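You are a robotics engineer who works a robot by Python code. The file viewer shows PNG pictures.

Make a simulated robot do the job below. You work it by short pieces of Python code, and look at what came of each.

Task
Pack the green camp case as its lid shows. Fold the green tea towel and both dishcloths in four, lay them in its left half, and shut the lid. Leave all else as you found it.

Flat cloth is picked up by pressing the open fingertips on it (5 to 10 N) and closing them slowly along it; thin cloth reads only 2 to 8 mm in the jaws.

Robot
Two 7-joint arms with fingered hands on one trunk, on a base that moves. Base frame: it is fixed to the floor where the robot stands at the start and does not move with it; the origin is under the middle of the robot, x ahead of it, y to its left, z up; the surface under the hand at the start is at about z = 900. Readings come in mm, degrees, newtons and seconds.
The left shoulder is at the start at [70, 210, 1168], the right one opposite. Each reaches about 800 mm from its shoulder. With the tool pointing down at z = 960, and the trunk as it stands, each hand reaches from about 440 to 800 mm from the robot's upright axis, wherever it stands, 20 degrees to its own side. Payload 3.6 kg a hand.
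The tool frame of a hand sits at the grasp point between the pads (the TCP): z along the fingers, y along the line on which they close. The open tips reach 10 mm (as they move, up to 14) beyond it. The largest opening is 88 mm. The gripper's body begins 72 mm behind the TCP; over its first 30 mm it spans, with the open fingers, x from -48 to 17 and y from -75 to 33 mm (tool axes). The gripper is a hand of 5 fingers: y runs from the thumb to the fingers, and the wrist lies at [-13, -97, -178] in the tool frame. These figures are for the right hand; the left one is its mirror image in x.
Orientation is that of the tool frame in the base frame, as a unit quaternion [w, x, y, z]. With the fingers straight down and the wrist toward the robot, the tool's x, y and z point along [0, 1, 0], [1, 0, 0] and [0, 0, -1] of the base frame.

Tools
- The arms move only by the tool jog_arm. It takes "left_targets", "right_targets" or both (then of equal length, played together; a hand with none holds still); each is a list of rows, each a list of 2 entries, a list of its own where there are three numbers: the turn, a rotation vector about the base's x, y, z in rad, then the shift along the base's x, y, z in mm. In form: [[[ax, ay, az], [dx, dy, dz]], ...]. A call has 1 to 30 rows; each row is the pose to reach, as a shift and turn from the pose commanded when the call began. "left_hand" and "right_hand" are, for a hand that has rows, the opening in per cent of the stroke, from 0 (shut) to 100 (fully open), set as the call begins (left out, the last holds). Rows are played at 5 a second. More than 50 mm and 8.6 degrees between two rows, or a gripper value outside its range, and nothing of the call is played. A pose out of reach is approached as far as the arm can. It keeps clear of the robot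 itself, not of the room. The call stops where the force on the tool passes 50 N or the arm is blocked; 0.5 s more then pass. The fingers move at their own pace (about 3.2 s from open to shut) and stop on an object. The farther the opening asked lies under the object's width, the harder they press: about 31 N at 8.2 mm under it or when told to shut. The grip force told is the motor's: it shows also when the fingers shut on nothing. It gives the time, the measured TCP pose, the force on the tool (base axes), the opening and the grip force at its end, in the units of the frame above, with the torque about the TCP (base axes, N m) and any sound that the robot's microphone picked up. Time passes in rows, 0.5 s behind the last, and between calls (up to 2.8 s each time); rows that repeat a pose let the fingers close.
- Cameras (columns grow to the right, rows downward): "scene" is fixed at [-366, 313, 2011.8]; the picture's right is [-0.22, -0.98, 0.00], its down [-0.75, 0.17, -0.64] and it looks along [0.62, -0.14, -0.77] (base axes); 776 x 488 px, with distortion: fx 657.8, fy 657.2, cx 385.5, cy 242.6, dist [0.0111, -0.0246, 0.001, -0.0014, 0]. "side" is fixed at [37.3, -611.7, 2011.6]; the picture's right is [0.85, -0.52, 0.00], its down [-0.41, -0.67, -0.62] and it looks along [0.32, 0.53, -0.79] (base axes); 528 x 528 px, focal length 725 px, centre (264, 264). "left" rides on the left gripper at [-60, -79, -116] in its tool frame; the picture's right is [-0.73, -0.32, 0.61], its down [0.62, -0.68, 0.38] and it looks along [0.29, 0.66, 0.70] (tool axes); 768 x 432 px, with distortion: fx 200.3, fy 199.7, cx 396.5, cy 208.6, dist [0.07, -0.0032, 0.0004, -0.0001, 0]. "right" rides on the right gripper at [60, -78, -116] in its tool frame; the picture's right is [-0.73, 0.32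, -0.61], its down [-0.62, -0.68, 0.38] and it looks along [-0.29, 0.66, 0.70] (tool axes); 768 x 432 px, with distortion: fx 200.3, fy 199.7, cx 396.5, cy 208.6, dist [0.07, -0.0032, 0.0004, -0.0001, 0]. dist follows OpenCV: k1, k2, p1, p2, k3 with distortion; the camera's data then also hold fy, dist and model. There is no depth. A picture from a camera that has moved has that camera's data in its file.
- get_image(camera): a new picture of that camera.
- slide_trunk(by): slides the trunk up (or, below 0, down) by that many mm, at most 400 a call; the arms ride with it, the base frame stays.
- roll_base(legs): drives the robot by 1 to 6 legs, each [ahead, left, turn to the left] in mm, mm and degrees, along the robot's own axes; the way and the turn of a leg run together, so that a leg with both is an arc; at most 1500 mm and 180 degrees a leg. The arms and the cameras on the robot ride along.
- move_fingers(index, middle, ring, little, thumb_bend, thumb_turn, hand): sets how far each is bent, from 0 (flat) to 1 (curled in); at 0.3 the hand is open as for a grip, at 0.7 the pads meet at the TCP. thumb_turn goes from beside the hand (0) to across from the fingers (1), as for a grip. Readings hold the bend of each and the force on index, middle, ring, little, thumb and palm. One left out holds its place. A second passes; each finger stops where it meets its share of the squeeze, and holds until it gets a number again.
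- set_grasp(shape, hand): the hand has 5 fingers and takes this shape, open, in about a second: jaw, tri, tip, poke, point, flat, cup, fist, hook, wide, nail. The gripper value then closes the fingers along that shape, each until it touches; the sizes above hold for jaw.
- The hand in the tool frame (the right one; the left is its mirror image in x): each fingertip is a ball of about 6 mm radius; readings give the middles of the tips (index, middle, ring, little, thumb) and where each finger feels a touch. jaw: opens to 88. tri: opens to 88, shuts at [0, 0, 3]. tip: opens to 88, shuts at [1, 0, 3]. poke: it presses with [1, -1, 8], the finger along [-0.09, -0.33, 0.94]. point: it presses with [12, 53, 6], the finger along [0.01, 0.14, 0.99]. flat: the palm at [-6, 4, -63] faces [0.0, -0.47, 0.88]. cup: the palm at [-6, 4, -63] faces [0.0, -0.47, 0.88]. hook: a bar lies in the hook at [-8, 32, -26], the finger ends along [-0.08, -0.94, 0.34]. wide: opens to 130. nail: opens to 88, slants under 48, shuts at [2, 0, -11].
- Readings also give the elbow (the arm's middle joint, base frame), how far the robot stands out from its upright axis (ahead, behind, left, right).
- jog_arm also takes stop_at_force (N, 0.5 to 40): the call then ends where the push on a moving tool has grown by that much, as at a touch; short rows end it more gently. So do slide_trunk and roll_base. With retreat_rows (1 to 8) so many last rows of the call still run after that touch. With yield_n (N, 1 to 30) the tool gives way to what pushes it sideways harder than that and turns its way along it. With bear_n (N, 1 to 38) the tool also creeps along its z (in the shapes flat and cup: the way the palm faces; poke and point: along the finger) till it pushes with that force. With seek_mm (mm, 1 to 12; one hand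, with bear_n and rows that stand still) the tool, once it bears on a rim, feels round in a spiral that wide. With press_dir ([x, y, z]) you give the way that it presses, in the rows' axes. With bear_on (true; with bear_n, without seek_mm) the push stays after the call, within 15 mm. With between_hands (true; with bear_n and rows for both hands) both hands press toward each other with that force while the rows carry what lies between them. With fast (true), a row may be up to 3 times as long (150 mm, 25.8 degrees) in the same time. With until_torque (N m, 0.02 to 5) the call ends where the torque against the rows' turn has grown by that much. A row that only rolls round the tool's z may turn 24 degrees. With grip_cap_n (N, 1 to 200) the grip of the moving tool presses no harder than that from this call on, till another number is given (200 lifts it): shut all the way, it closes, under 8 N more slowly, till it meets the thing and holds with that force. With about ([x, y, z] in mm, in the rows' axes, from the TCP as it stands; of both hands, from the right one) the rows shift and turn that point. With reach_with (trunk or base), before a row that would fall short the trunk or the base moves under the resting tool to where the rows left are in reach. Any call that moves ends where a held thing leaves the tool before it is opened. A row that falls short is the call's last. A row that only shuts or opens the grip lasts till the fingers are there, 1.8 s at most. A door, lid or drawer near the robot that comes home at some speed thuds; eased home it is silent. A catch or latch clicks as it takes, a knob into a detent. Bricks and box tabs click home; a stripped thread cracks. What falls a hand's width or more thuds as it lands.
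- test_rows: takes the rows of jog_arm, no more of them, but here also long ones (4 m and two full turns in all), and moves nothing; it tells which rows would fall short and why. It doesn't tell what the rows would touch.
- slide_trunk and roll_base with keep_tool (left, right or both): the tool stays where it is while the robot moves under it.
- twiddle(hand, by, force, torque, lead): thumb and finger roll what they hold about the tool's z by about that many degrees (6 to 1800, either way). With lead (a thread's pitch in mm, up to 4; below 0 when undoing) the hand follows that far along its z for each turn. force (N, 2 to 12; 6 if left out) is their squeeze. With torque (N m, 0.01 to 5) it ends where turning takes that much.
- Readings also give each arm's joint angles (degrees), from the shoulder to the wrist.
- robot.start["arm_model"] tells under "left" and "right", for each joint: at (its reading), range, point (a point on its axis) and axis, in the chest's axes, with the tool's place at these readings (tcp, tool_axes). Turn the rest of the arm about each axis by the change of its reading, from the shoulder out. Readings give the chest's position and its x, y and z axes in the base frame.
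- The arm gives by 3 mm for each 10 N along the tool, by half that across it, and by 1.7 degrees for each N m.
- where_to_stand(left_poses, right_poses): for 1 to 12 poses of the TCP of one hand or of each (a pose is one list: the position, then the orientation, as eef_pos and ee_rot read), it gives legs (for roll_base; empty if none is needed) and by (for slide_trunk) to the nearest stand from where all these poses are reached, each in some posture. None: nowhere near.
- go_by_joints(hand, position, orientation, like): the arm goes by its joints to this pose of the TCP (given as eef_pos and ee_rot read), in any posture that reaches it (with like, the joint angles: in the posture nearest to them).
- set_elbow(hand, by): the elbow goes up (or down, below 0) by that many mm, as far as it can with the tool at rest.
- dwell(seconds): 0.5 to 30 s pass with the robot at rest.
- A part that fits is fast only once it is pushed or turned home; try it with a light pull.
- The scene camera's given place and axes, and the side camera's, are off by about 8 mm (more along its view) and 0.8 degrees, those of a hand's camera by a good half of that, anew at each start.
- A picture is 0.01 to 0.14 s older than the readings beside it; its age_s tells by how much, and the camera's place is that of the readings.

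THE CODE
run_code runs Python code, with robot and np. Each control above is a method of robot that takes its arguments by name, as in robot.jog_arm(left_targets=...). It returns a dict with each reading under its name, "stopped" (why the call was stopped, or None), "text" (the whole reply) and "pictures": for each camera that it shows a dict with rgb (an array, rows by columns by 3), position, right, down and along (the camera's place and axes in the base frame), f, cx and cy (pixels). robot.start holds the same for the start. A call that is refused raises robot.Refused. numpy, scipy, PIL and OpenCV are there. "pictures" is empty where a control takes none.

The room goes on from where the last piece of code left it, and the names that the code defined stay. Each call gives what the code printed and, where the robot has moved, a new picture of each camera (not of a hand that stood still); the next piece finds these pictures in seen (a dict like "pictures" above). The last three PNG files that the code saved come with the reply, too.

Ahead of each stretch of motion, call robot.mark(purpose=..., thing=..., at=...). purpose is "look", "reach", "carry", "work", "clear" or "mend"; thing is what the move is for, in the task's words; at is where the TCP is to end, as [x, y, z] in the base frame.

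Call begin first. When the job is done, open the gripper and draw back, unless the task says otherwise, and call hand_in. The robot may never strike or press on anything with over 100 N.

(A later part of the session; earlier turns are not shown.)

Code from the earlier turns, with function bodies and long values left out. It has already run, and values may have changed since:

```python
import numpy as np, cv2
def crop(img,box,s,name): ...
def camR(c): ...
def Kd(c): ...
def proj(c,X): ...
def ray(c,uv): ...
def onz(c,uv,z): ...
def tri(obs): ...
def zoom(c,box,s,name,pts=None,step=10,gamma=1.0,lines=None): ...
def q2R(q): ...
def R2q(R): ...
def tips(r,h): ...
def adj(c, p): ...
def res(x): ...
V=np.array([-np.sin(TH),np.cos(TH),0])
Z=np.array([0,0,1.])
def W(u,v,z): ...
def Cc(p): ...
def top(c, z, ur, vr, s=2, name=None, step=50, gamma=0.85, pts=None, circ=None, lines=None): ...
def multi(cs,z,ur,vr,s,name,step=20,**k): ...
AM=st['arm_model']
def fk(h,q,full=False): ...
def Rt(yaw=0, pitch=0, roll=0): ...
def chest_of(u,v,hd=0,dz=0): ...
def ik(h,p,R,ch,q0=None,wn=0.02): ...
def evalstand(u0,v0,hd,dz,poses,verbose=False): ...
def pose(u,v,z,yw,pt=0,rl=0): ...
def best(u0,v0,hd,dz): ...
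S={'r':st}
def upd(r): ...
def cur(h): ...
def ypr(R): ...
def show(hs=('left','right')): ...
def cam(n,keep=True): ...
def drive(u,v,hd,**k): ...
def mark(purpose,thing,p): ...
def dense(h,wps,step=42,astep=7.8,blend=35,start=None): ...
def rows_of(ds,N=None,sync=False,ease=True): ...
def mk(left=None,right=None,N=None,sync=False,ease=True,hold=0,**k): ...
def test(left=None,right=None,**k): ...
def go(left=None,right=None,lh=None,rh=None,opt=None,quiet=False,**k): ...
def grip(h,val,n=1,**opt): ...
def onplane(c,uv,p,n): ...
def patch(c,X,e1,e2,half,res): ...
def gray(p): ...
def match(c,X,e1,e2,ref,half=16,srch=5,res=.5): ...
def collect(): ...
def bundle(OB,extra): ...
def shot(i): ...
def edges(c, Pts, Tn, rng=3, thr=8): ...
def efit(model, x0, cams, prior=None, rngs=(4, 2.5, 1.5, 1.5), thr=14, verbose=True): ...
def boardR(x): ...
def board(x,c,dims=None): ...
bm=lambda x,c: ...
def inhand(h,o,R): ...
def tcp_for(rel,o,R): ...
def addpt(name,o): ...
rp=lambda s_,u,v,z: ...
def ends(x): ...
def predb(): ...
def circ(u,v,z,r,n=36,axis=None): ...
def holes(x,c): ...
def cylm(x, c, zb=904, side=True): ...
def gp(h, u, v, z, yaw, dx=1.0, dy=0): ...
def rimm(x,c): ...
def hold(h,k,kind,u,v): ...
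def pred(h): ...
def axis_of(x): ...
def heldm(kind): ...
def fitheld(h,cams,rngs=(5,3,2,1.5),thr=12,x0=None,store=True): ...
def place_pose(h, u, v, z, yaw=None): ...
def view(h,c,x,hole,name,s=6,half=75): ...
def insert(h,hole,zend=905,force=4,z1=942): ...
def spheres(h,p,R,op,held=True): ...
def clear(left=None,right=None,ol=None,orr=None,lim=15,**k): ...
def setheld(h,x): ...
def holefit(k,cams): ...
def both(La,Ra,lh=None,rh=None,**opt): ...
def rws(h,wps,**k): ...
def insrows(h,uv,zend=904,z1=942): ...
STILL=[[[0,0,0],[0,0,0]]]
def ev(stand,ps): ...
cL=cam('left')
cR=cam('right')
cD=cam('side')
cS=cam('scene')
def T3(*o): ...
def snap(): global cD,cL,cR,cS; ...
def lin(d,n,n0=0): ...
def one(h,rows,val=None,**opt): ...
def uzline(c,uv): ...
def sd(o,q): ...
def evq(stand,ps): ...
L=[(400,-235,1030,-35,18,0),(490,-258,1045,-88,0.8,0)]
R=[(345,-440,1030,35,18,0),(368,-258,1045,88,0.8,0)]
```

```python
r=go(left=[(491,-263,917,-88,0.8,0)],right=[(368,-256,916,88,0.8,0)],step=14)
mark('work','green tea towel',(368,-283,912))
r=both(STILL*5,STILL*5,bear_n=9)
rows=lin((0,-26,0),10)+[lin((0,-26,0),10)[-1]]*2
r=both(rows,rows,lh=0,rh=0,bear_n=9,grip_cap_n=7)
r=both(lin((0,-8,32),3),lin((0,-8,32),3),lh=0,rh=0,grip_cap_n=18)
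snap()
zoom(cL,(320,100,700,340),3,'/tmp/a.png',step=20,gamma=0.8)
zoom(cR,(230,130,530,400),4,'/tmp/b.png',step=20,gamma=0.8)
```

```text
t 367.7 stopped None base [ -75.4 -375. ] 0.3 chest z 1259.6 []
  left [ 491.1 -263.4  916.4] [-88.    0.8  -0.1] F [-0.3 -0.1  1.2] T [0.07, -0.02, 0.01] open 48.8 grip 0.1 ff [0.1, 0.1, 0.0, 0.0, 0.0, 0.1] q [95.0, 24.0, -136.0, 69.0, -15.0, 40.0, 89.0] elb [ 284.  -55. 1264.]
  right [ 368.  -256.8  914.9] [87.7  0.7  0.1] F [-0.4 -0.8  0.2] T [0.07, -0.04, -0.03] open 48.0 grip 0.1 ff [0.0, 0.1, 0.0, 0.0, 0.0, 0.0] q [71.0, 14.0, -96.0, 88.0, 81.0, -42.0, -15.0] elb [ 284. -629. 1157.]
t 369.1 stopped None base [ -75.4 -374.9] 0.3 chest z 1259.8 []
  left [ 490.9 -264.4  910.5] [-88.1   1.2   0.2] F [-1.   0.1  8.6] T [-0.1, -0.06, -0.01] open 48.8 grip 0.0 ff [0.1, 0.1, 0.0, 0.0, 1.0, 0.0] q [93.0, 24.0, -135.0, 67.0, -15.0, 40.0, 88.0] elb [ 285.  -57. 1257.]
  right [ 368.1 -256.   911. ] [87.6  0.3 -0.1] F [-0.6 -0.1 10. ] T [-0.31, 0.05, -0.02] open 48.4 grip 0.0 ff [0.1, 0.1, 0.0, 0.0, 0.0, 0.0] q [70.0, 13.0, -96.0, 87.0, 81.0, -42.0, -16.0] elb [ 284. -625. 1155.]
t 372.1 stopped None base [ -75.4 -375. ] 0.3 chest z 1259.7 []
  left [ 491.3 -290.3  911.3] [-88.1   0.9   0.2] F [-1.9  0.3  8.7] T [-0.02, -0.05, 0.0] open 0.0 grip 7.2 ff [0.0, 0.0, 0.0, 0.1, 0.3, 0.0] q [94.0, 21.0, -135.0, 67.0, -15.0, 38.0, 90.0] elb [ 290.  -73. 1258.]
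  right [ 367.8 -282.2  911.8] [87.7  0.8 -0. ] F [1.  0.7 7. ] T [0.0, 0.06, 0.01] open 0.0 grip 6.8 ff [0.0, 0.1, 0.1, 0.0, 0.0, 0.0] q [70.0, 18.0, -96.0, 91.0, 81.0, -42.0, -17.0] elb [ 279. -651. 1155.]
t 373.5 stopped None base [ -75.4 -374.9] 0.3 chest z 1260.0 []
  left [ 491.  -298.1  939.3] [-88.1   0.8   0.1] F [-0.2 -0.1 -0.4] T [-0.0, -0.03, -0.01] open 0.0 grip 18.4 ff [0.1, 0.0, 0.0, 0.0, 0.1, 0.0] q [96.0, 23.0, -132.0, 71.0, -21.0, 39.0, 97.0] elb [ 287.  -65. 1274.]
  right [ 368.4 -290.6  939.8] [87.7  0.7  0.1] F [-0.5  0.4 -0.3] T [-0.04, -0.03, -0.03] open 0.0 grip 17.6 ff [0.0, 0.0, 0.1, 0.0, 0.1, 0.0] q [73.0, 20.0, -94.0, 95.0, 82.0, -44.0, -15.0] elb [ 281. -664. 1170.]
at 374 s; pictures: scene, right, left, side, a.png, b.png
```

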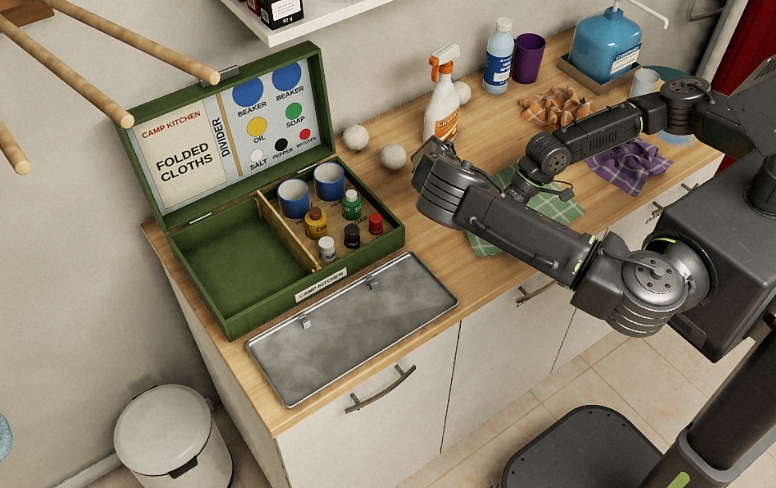

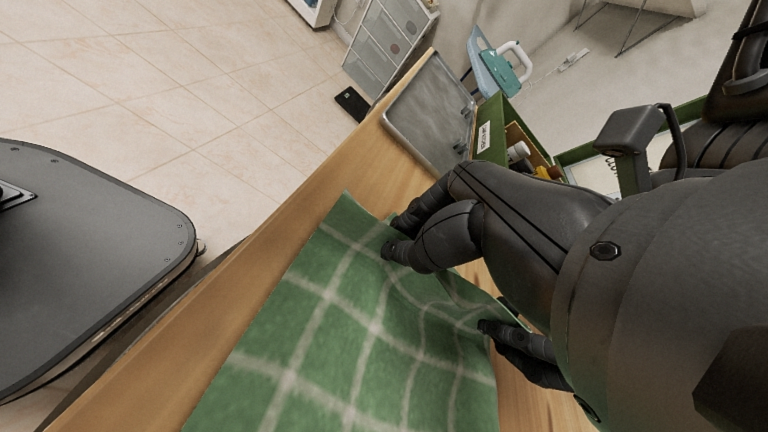

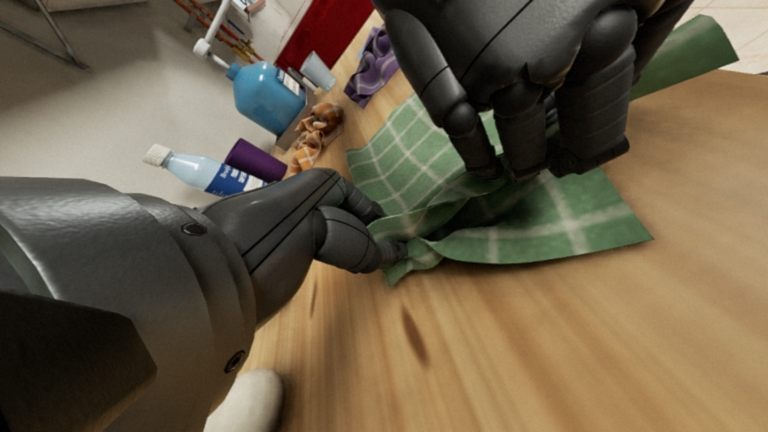

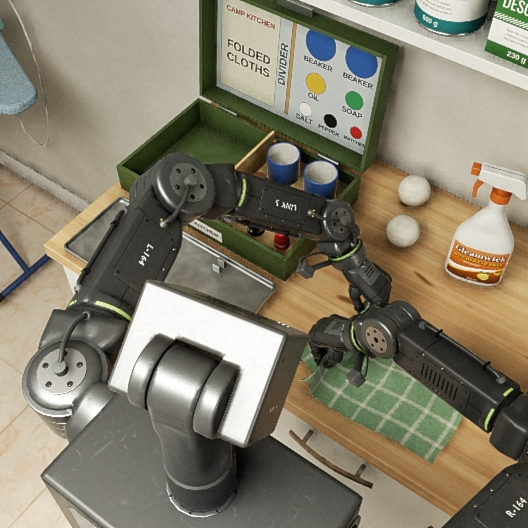

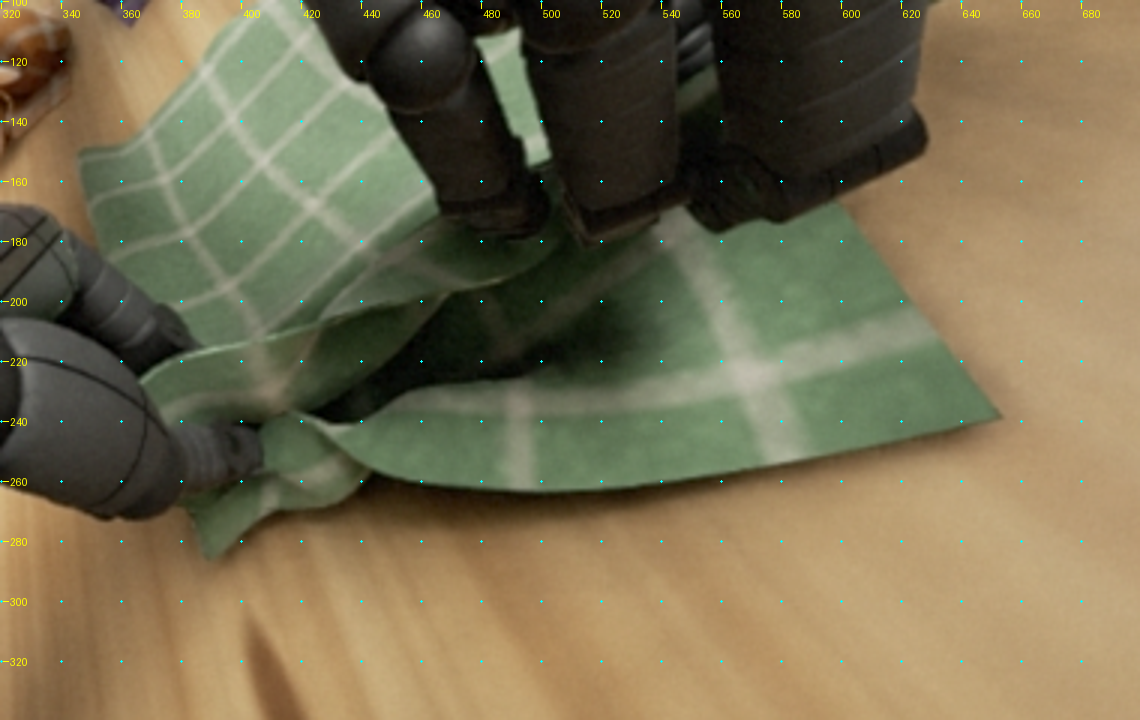

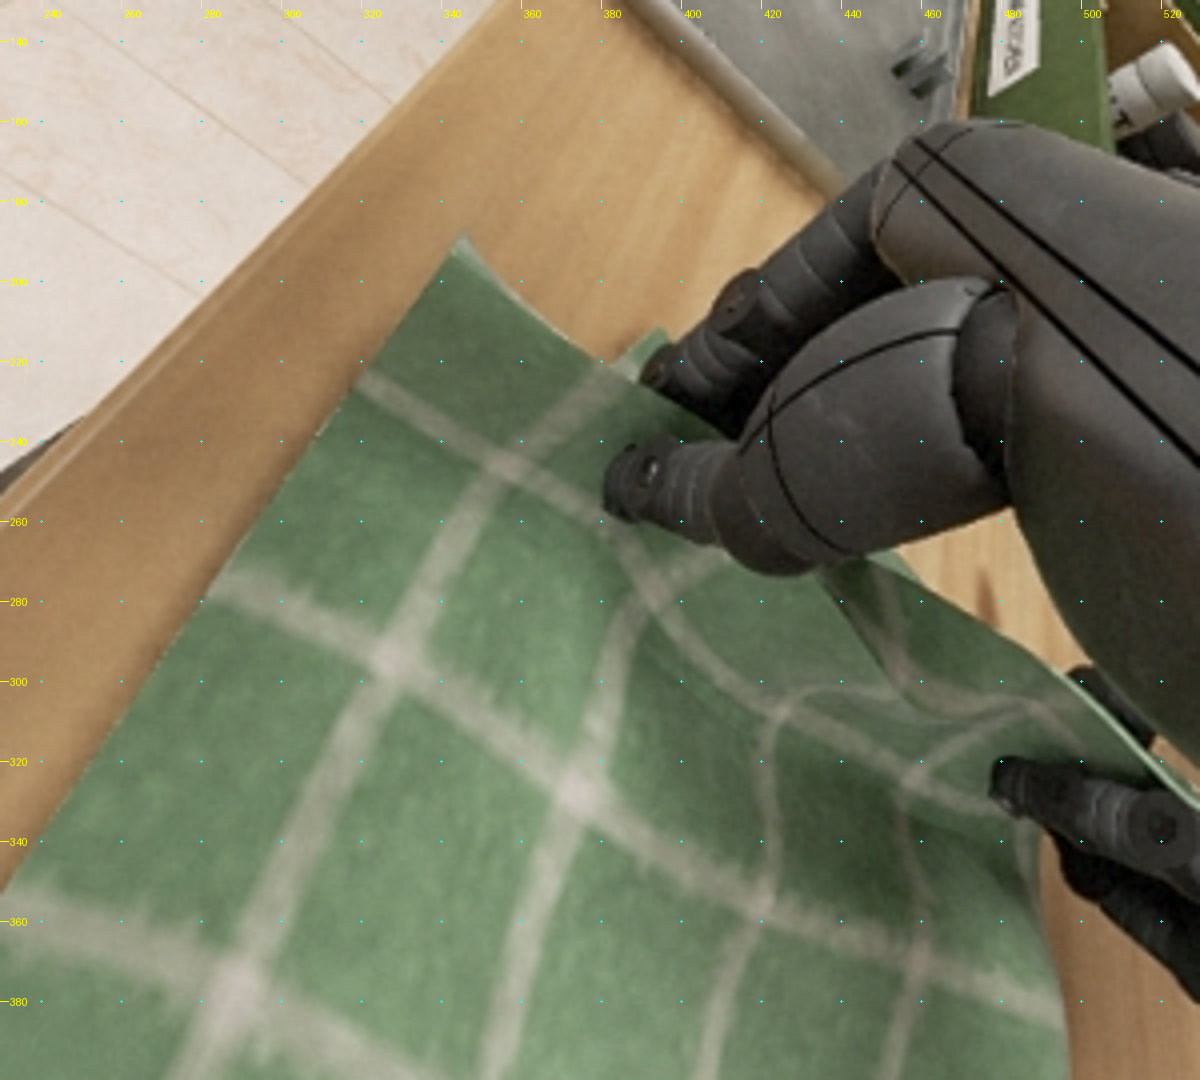

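```python
mark('work','green tea towel',(368,-375,972))
L=[(491,-330,972,-88,0,0),(491,-382,980,-86,0,0)]
R=[(368,-323,965,88,4,0),(368,-375,972,88,12,0)]
clear(L,R,step=14,sync=True)
r=go(left=L,right=R,step=14,sync=True)
snap()
zoom(cL,(320,60,768,360),3,'/tmp/a.png',step=20,gamma=0.8)
zoom(cS,(430,150,620,300),6,'/tmp/b.png',step=20,gamma=0.8)
```

```text
9 rows; hands apart 53 {}
every row is in reach
t 376.5 stopped None base [ -75.4 -375. ] 0.3 chest z 1260.9 []
  left [ 491.8 -382.8  979.8] [-85.9  -0.    0. ] F [-0.1  0.2  0.3] T [0.03, 0.01, -0.02] open 0.0 grip 18.3 ff [0.0, 0.1, 0.1, 0.0, 0.1, 0.1] q [101.0, 13.0, -131.0, 71.0, -23.0, 36.0, 112.0] elb [ 298. -117. 1299.]
  right [ 368.  -375.   971.9] [88.2 12.1 -0.3] F [-0.   0.4 -0.1] T [-0.02, -0.0, 0.0] open 0.0 grip 18.1 ff [0.1, 0.0, 0.1, 0.0, 0.0, 0.0] q [68.0, 40.0, -88.0, 106.0, 96.0, -39.0, -34.0] elb [ 232. -761. 1169.]
at 376 s; pictures: scene, right, left, side, a.png, b.png
```

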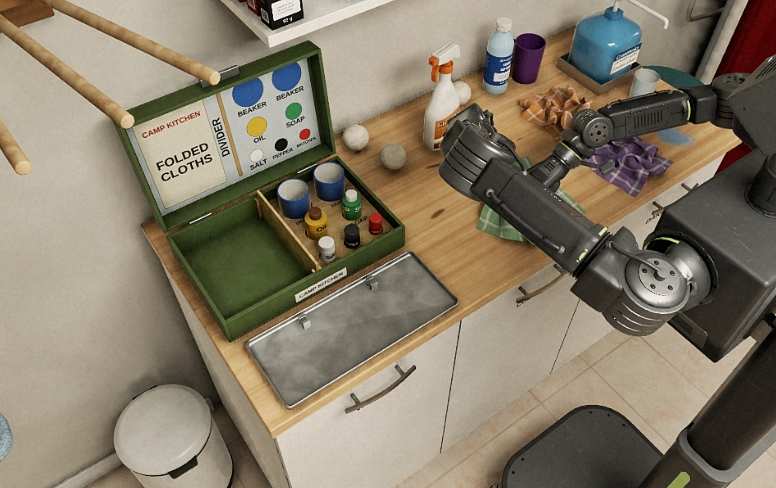

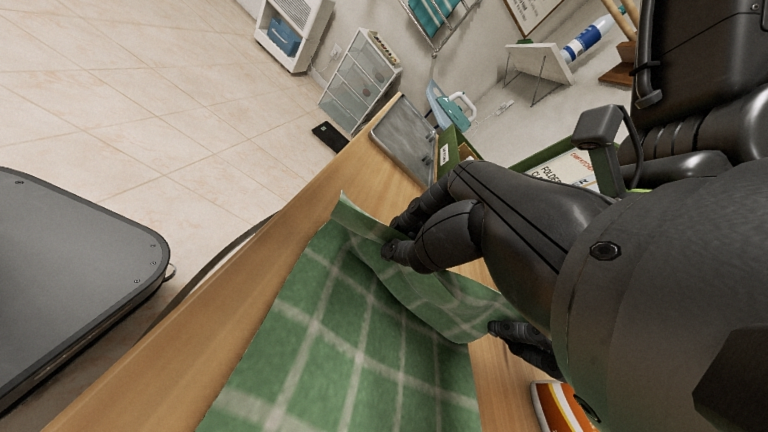

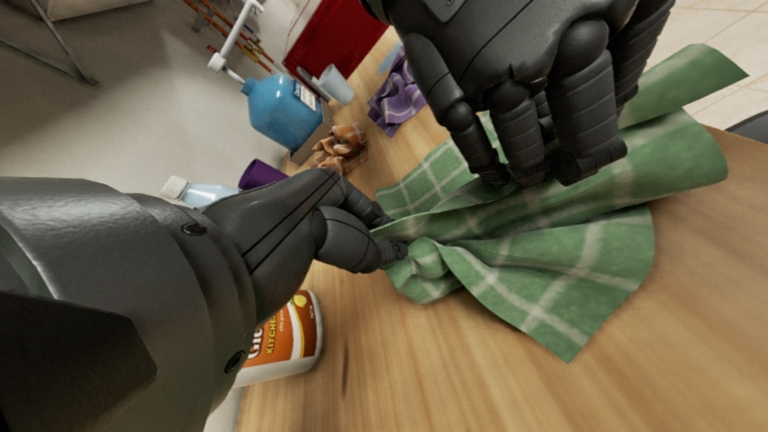

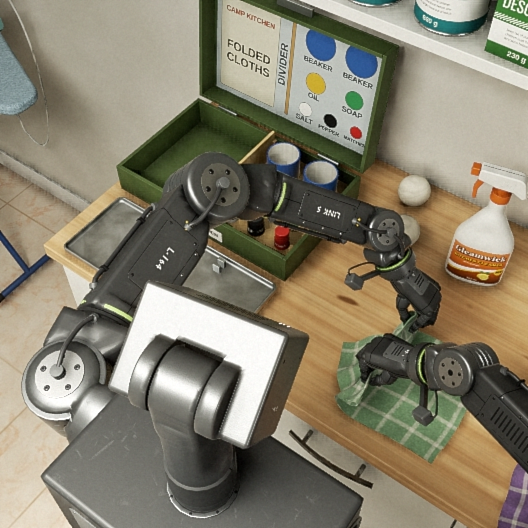

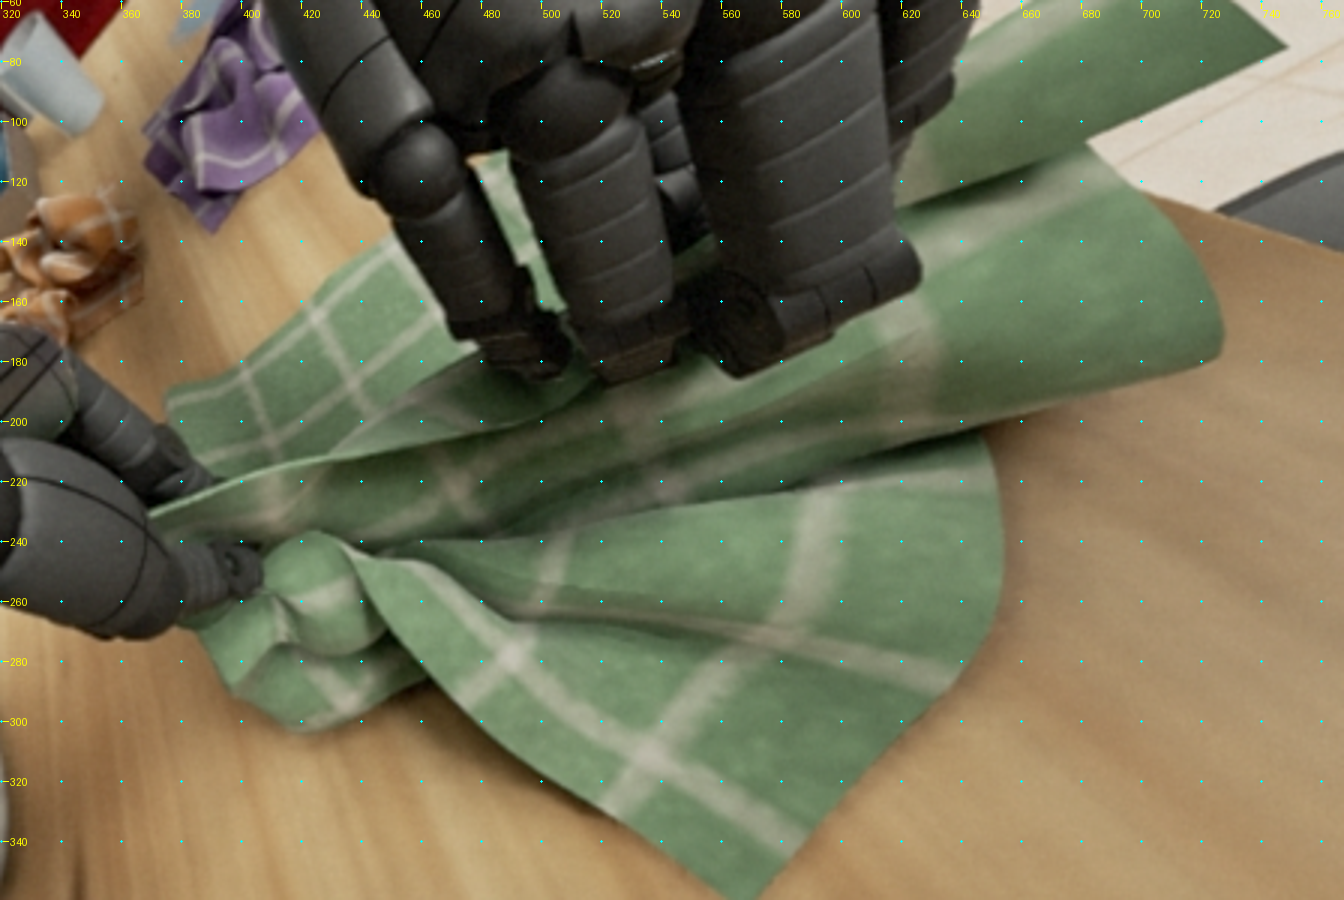

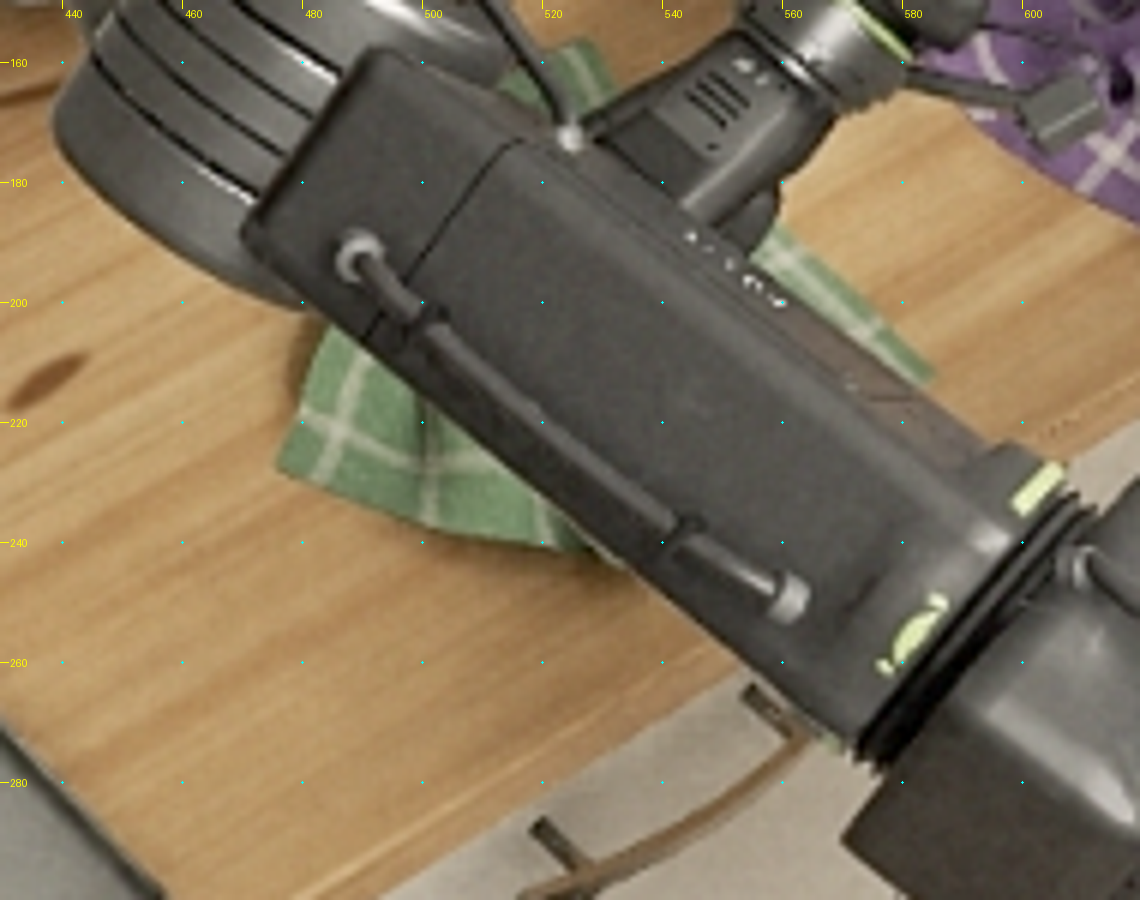

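```python
multi([cS,cD,cL],906,(280,580),(-560,-240),1.5,'/tmp/top.png',50)
multi([cR],906,(280,580),(-560,-240),2.5,'/tmp/b.png',20)
L=[(491,-425,968,-84,-4,0),(491,-463,934,-82,-6,0)]
R=[(368,-420,962,88,22,0),(368,-458,932,88,30,0)]
clear(L,R,step=14,sync=True)
```

```text
9 rows; hands apart 65 {}
every row is in reach
at 376 s; pictures: scene, side, top.png, b.png
```

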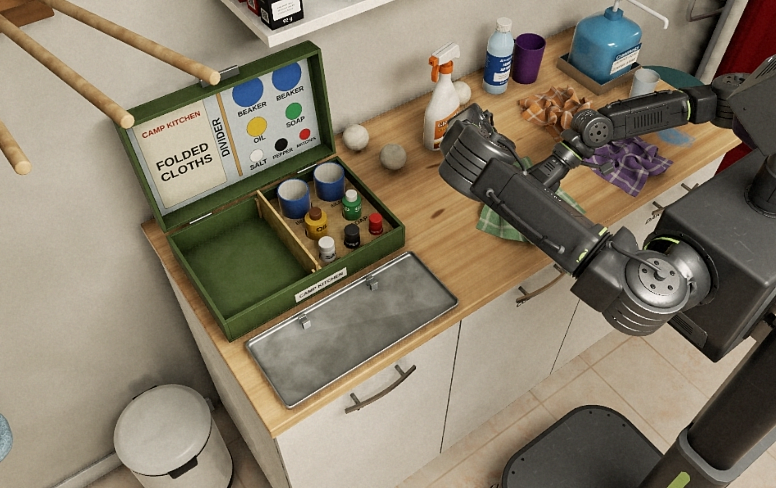

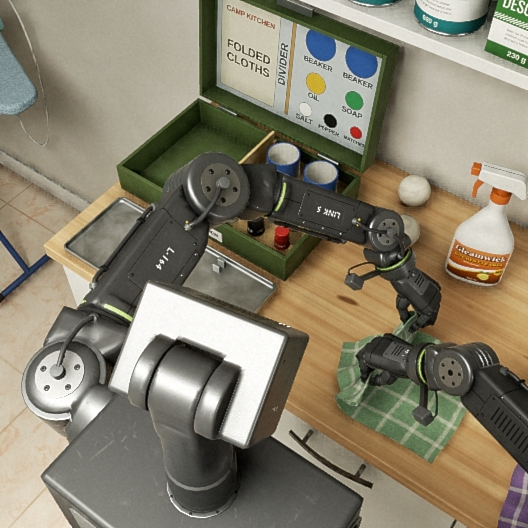

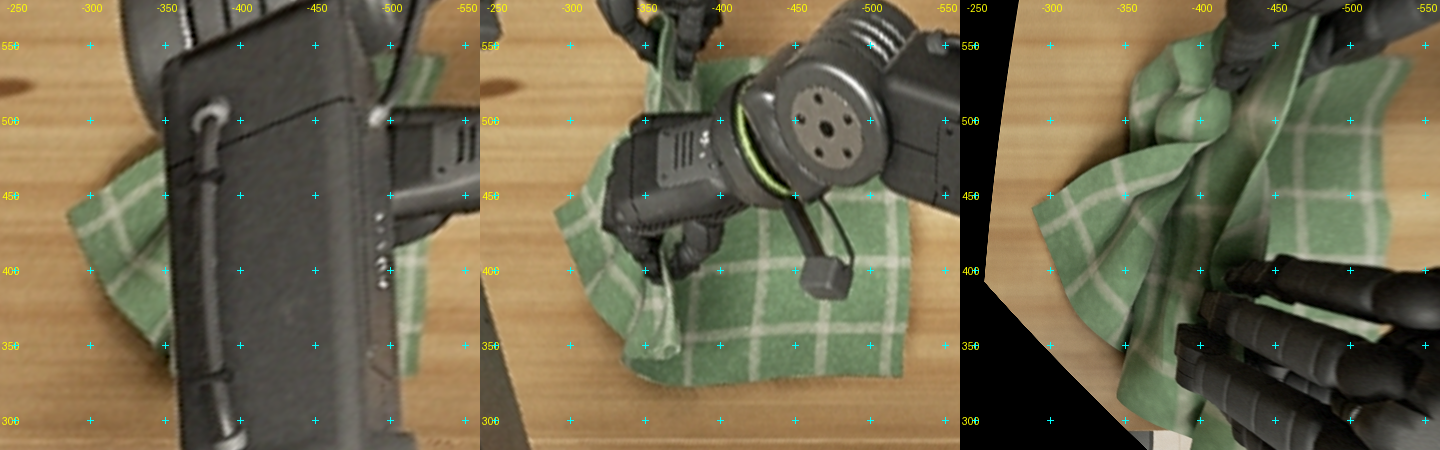

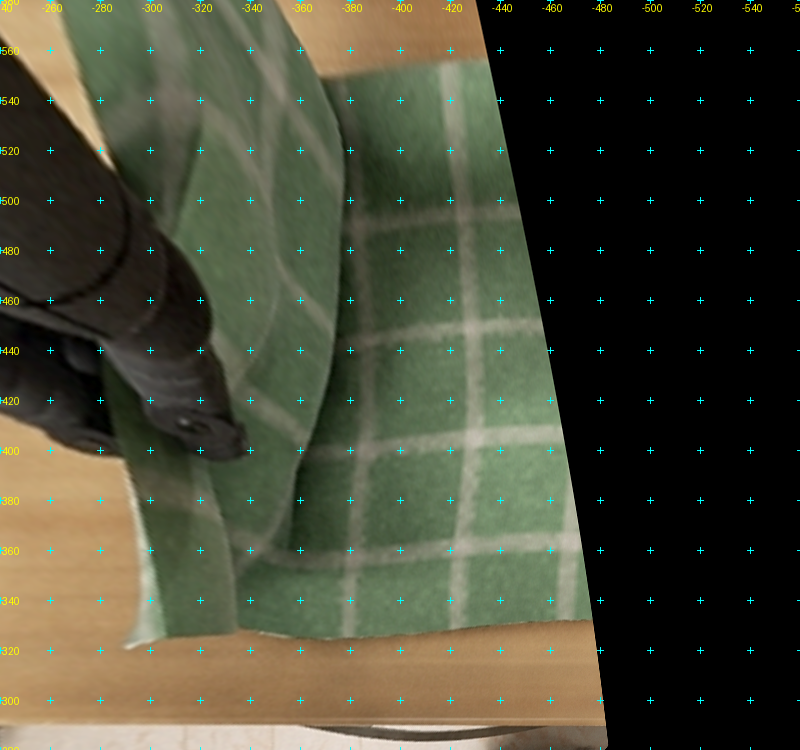

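```python
mark('work','green tea towel',(380,-462,934))
L=[(498,-428,972,-84,-4,0),(503,-466,938,-82,-6,0)]
R=[(375,-424,966,88,22,0),(380,-462,934,88,30,0)]
clear(L,R,step=14,sync=True)
r=go(left=L,right=R,step=14,sync=True)
snap()
multi([cS,cD,cL],908,(280,580),(-560,-240),1.5,'/tmp/top.png',50)
zoom(cL,(320,60,768,400),3,'/tmp/a.png',step=20,gamma=0.8)
```

```text
9 rows; hands apart 65 {}
every row is in reach
t 379.3 stopped None base [ -75.4 -375. ] 0.3 chest z 1260.2 []
  left [ 502.8 -465.7  938.3] [-82.   -6.1  -0. ] F [-1.  -0.   0.2] T [0.01, -0.12, 0.04] open 0.0 grip 18.3 ff [0.0, 0.1, 0.1, 0.1, 0.1, 0.0] q [88.0, -2.0, -121.0, 50.0, -45.0, 42.0, 131.0] elb [ 301. -202. 1237.]
  right [ 379.2 -462.4  934.1] [88.1 29.9  0.2] F [-0.6  0.8 -1. ] T [0.06, -0.01, -0.08] open 0.0 grip 18.1 ff [0.1, 0.0, 0.1, 0.0, 0.0, 0.0] q [45.0, 51.0, -68.0, 95.0, 130.0, -45.0, -84.0] elb [ 158. -805. 1116.]
at 379 s; pictures: scene, right, left, side, top.png, a.png
```

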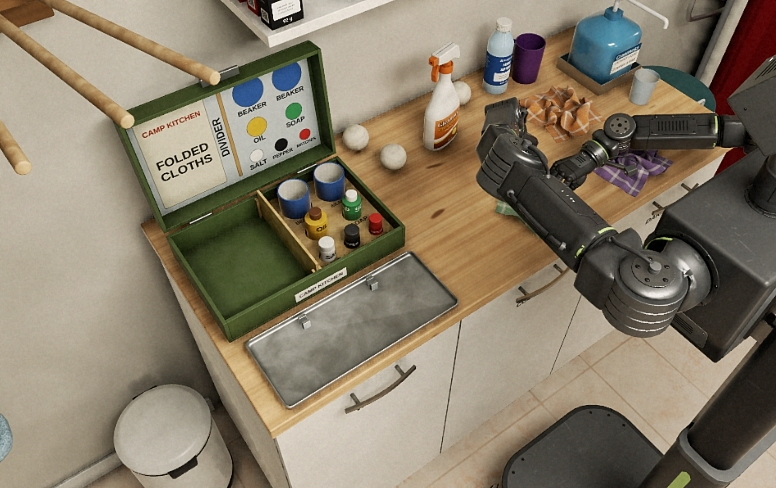

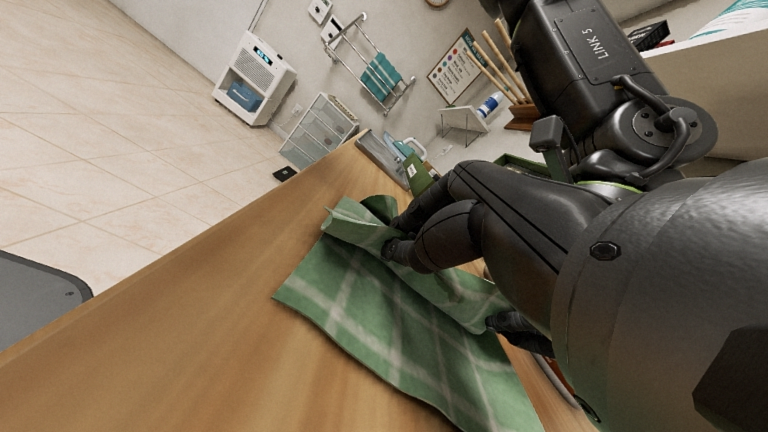

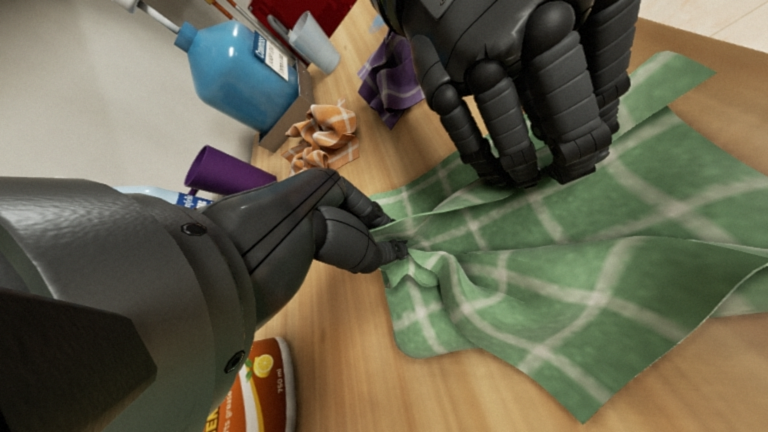

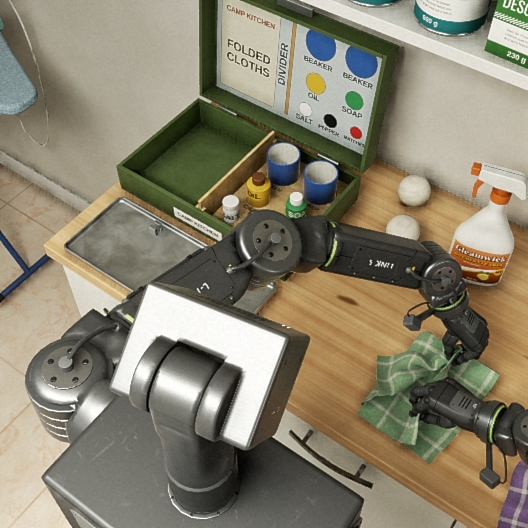

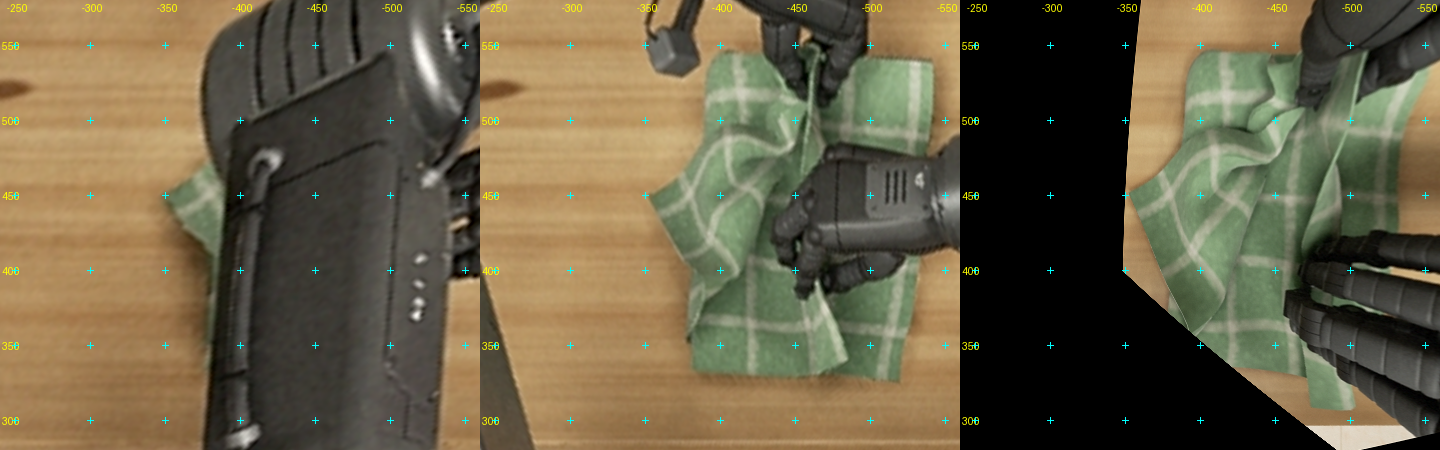

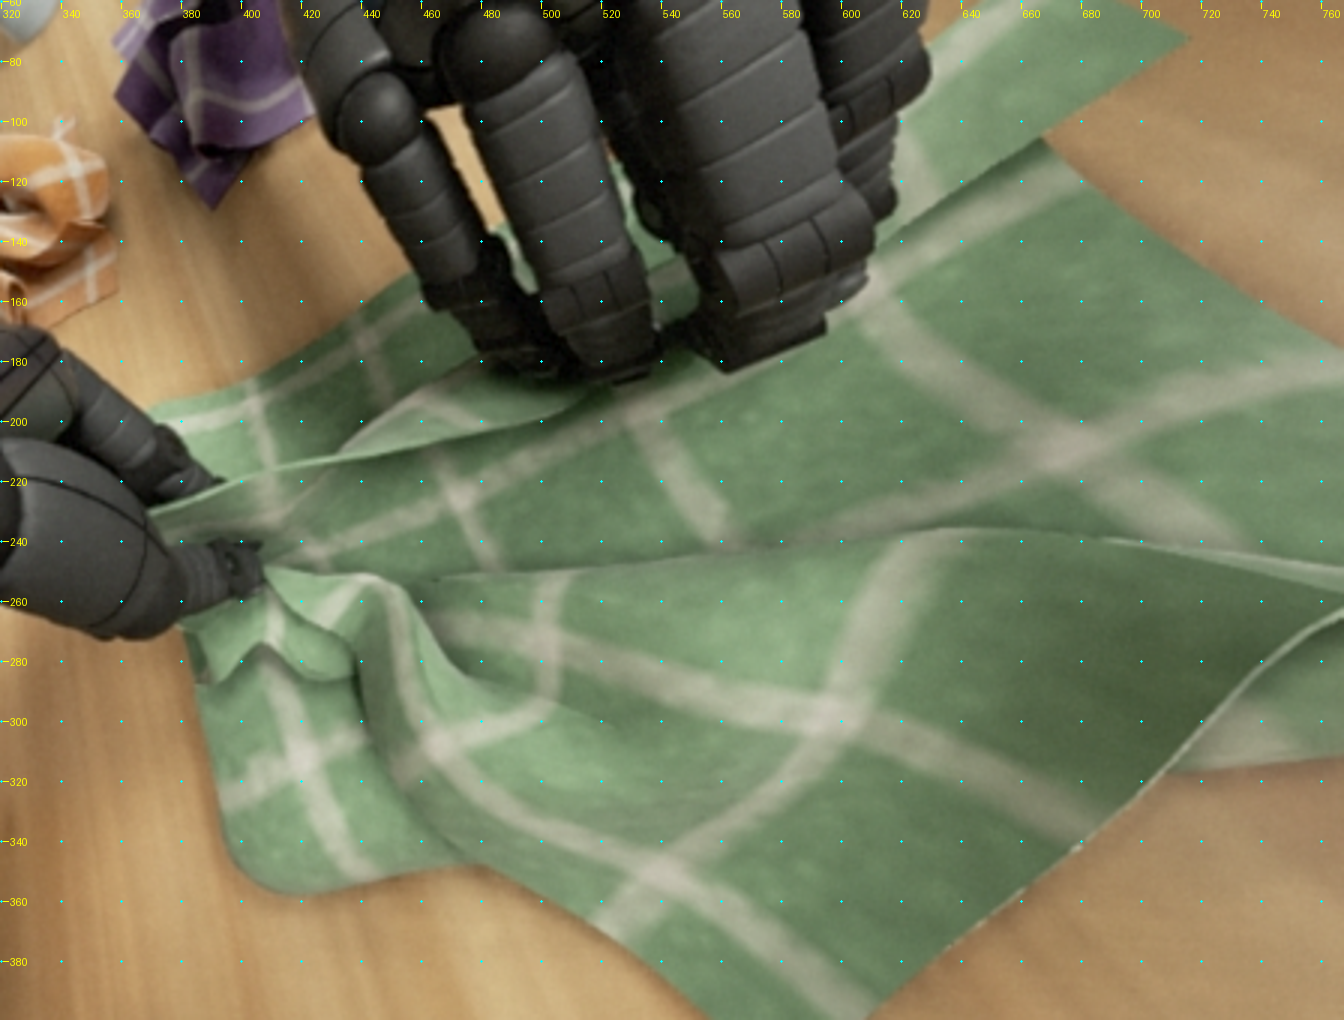

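```python
mark('clear','green tea towel',(380,-495,990))
rows=STILL*4+[[[0,0,0],list(map(float,-V*a+Z*b))] for a,b in [(7,0),(17,2),(27,8),(35,24),(38,50)]]
r=both(rows,rows,lh=43,rh=43)
snap()
multi([cS,cD,cL],908,(280,580),(-560,-240),1.5,'/tmp/top.png',50)
zoom(cL,(320,60,768,432),3,'/tmp/a.png',step=20,gamma=0.8)
```

```text
t 383.0 stopped None base [ -75.4 -375. ] 0.3 chest z 1260.0 []
  left [ 502.2 -503.4  988.5] [-82.   -6.1   0.1] F [-0.4  0.2 -0.2] T [-0.02, -0.06, 0.02] open 38.2 grip 0.1 ff [0.1, 0.0, 0.0, 0.0, 0.0, 0.0] q [88.0, -5.0, -107.0, 46.0, -60.0, 51.0, 140.0] elb [ 298. -220. 1240.]
  right [ 379.3 -500.   983.9] [88.1 29.9  0.2] F [-1.1  0.1 -1.3] T [0.14, -0.05, -0.15] open 38.6 grip 0.1 ff [0.0, 0.1, 0.1, 0.0, 0.0, 0.0] q [48.0, 58.0, -65.0, 100.0, 133.0, -50.0, -81.0] elb [ 143. -831. 1144.]
at 383 s; pictures: scene, right, left, side, top.png, a.png
```

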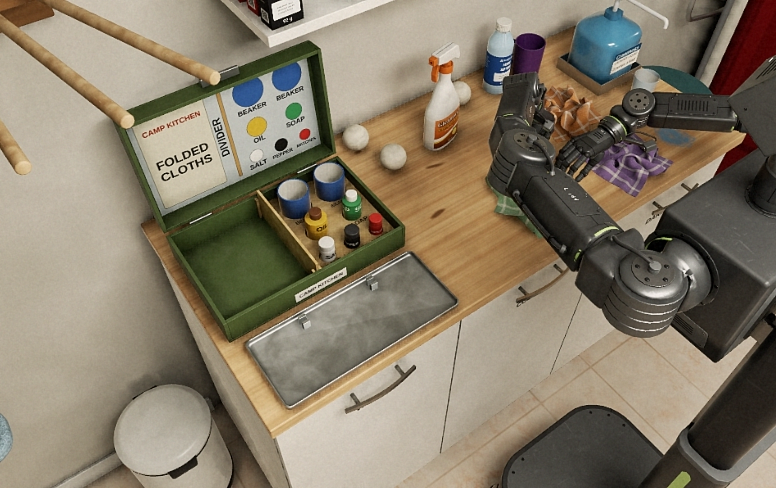

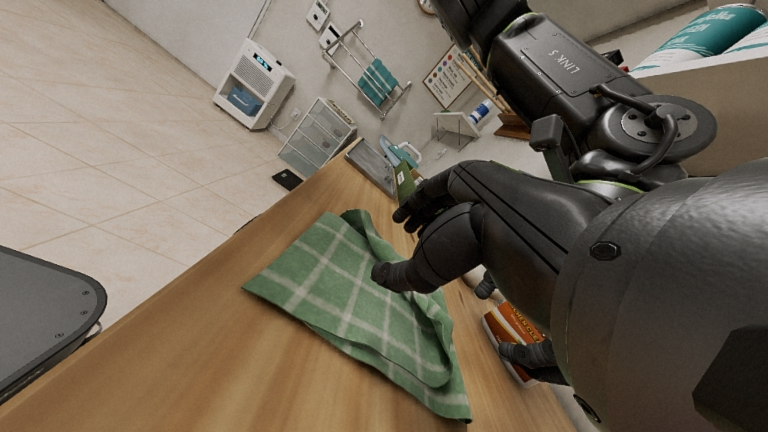

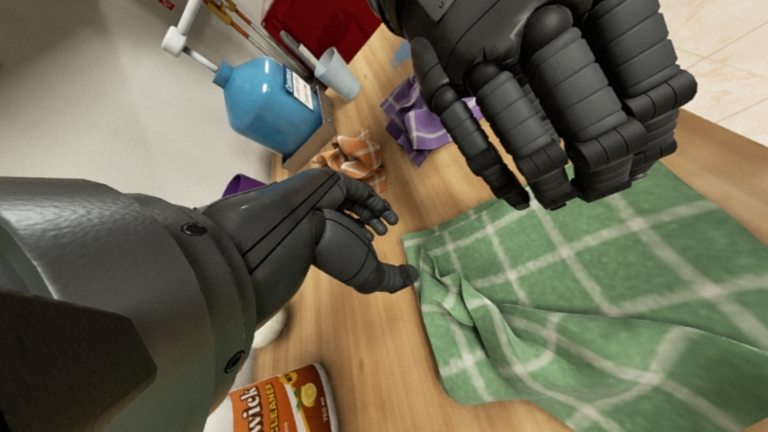

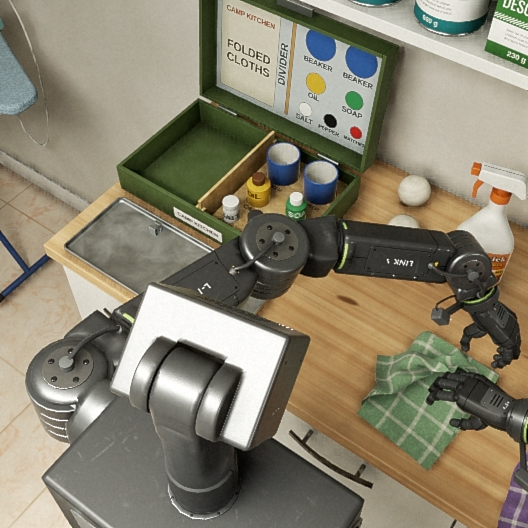

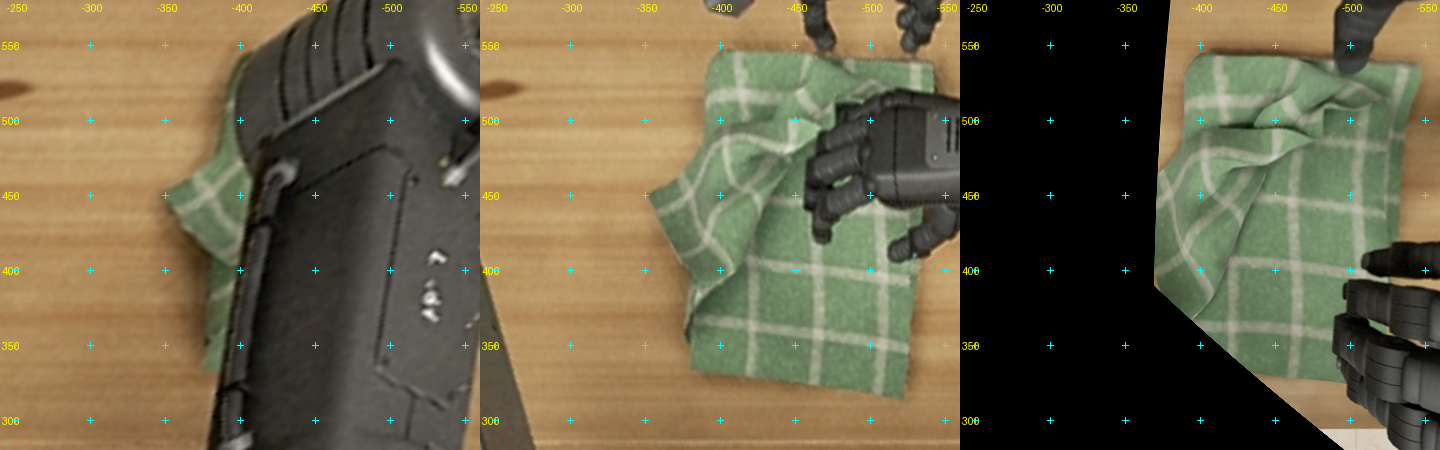

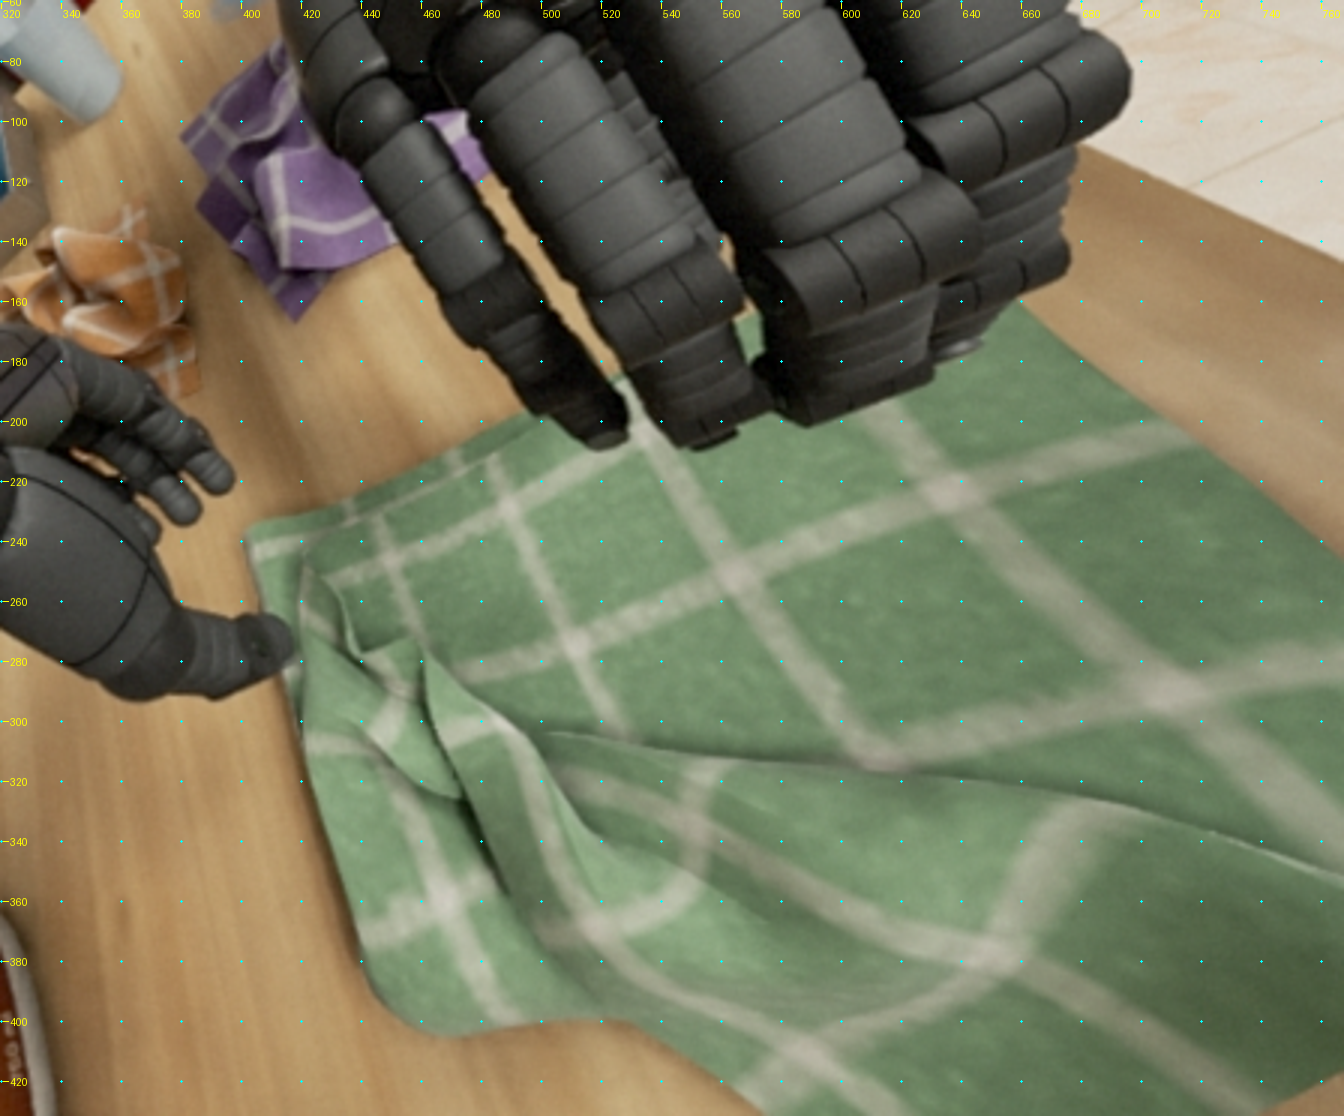

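```python
zoom(cD,(350,315,510,480),6,'/tmp/a.png',step=10)
zoom(cS,(480,180,560,260),10,'/tmp/b.png',step=10)
for st in [(-200,-450,0,90),(-250,-450,0,90),(-250,-550,0,90),(-300,-500,0,90),(-250,-500,0,20),(-250,-500,0,160)]:
    ev(st,[('left','g50',262,-455,905,0,50,0),('left','g65',262,-455,900,0,65,0),('left','g80',262,-455,895,0,80,0),('left','g65y',262,-455,900,-15,65,0),('left','pre',215,-455,880,0,65,0),('left','up',400,-455,1130,-10,20,0),('right','press',400,-455,915,20,0,0)])
```

```text
(-200, -450, 0, 90) l.g50:30 l.g65:24 l.g80:11 l.g65y:31 l.pre:21 l.up:17 r.press:26
(-250, -450, 0, 90) l.g50:30 l.g65:25 l.g80:12 l.g65y:33 l.pre:22 l.up:20 r.press:30
(-250, -550, 0, 90) l.g50:35 l.g65:29 l.g80:14 l.g65y:23 l.pre:26 l.up:23 r.press:14
(-300, -500, 0, 90) l.g50:34 l.g65:29 l.g80:13 l.g65y:20 l.pre:26 l.up:25 r.press:X15
(-250, -500, 0, 20) l.g50:30 l.g65:32 l.g80:21 l.g65y:37 l.pre:30 l.up:21 r.press:25
(-250, -500, 0, 160) l.g50:33 l.g65:21 l.g80:3 l.g65y:23 l.pre:17 l.up:22 r.press:18
at 383 s; pictures: a.png, b.png
```

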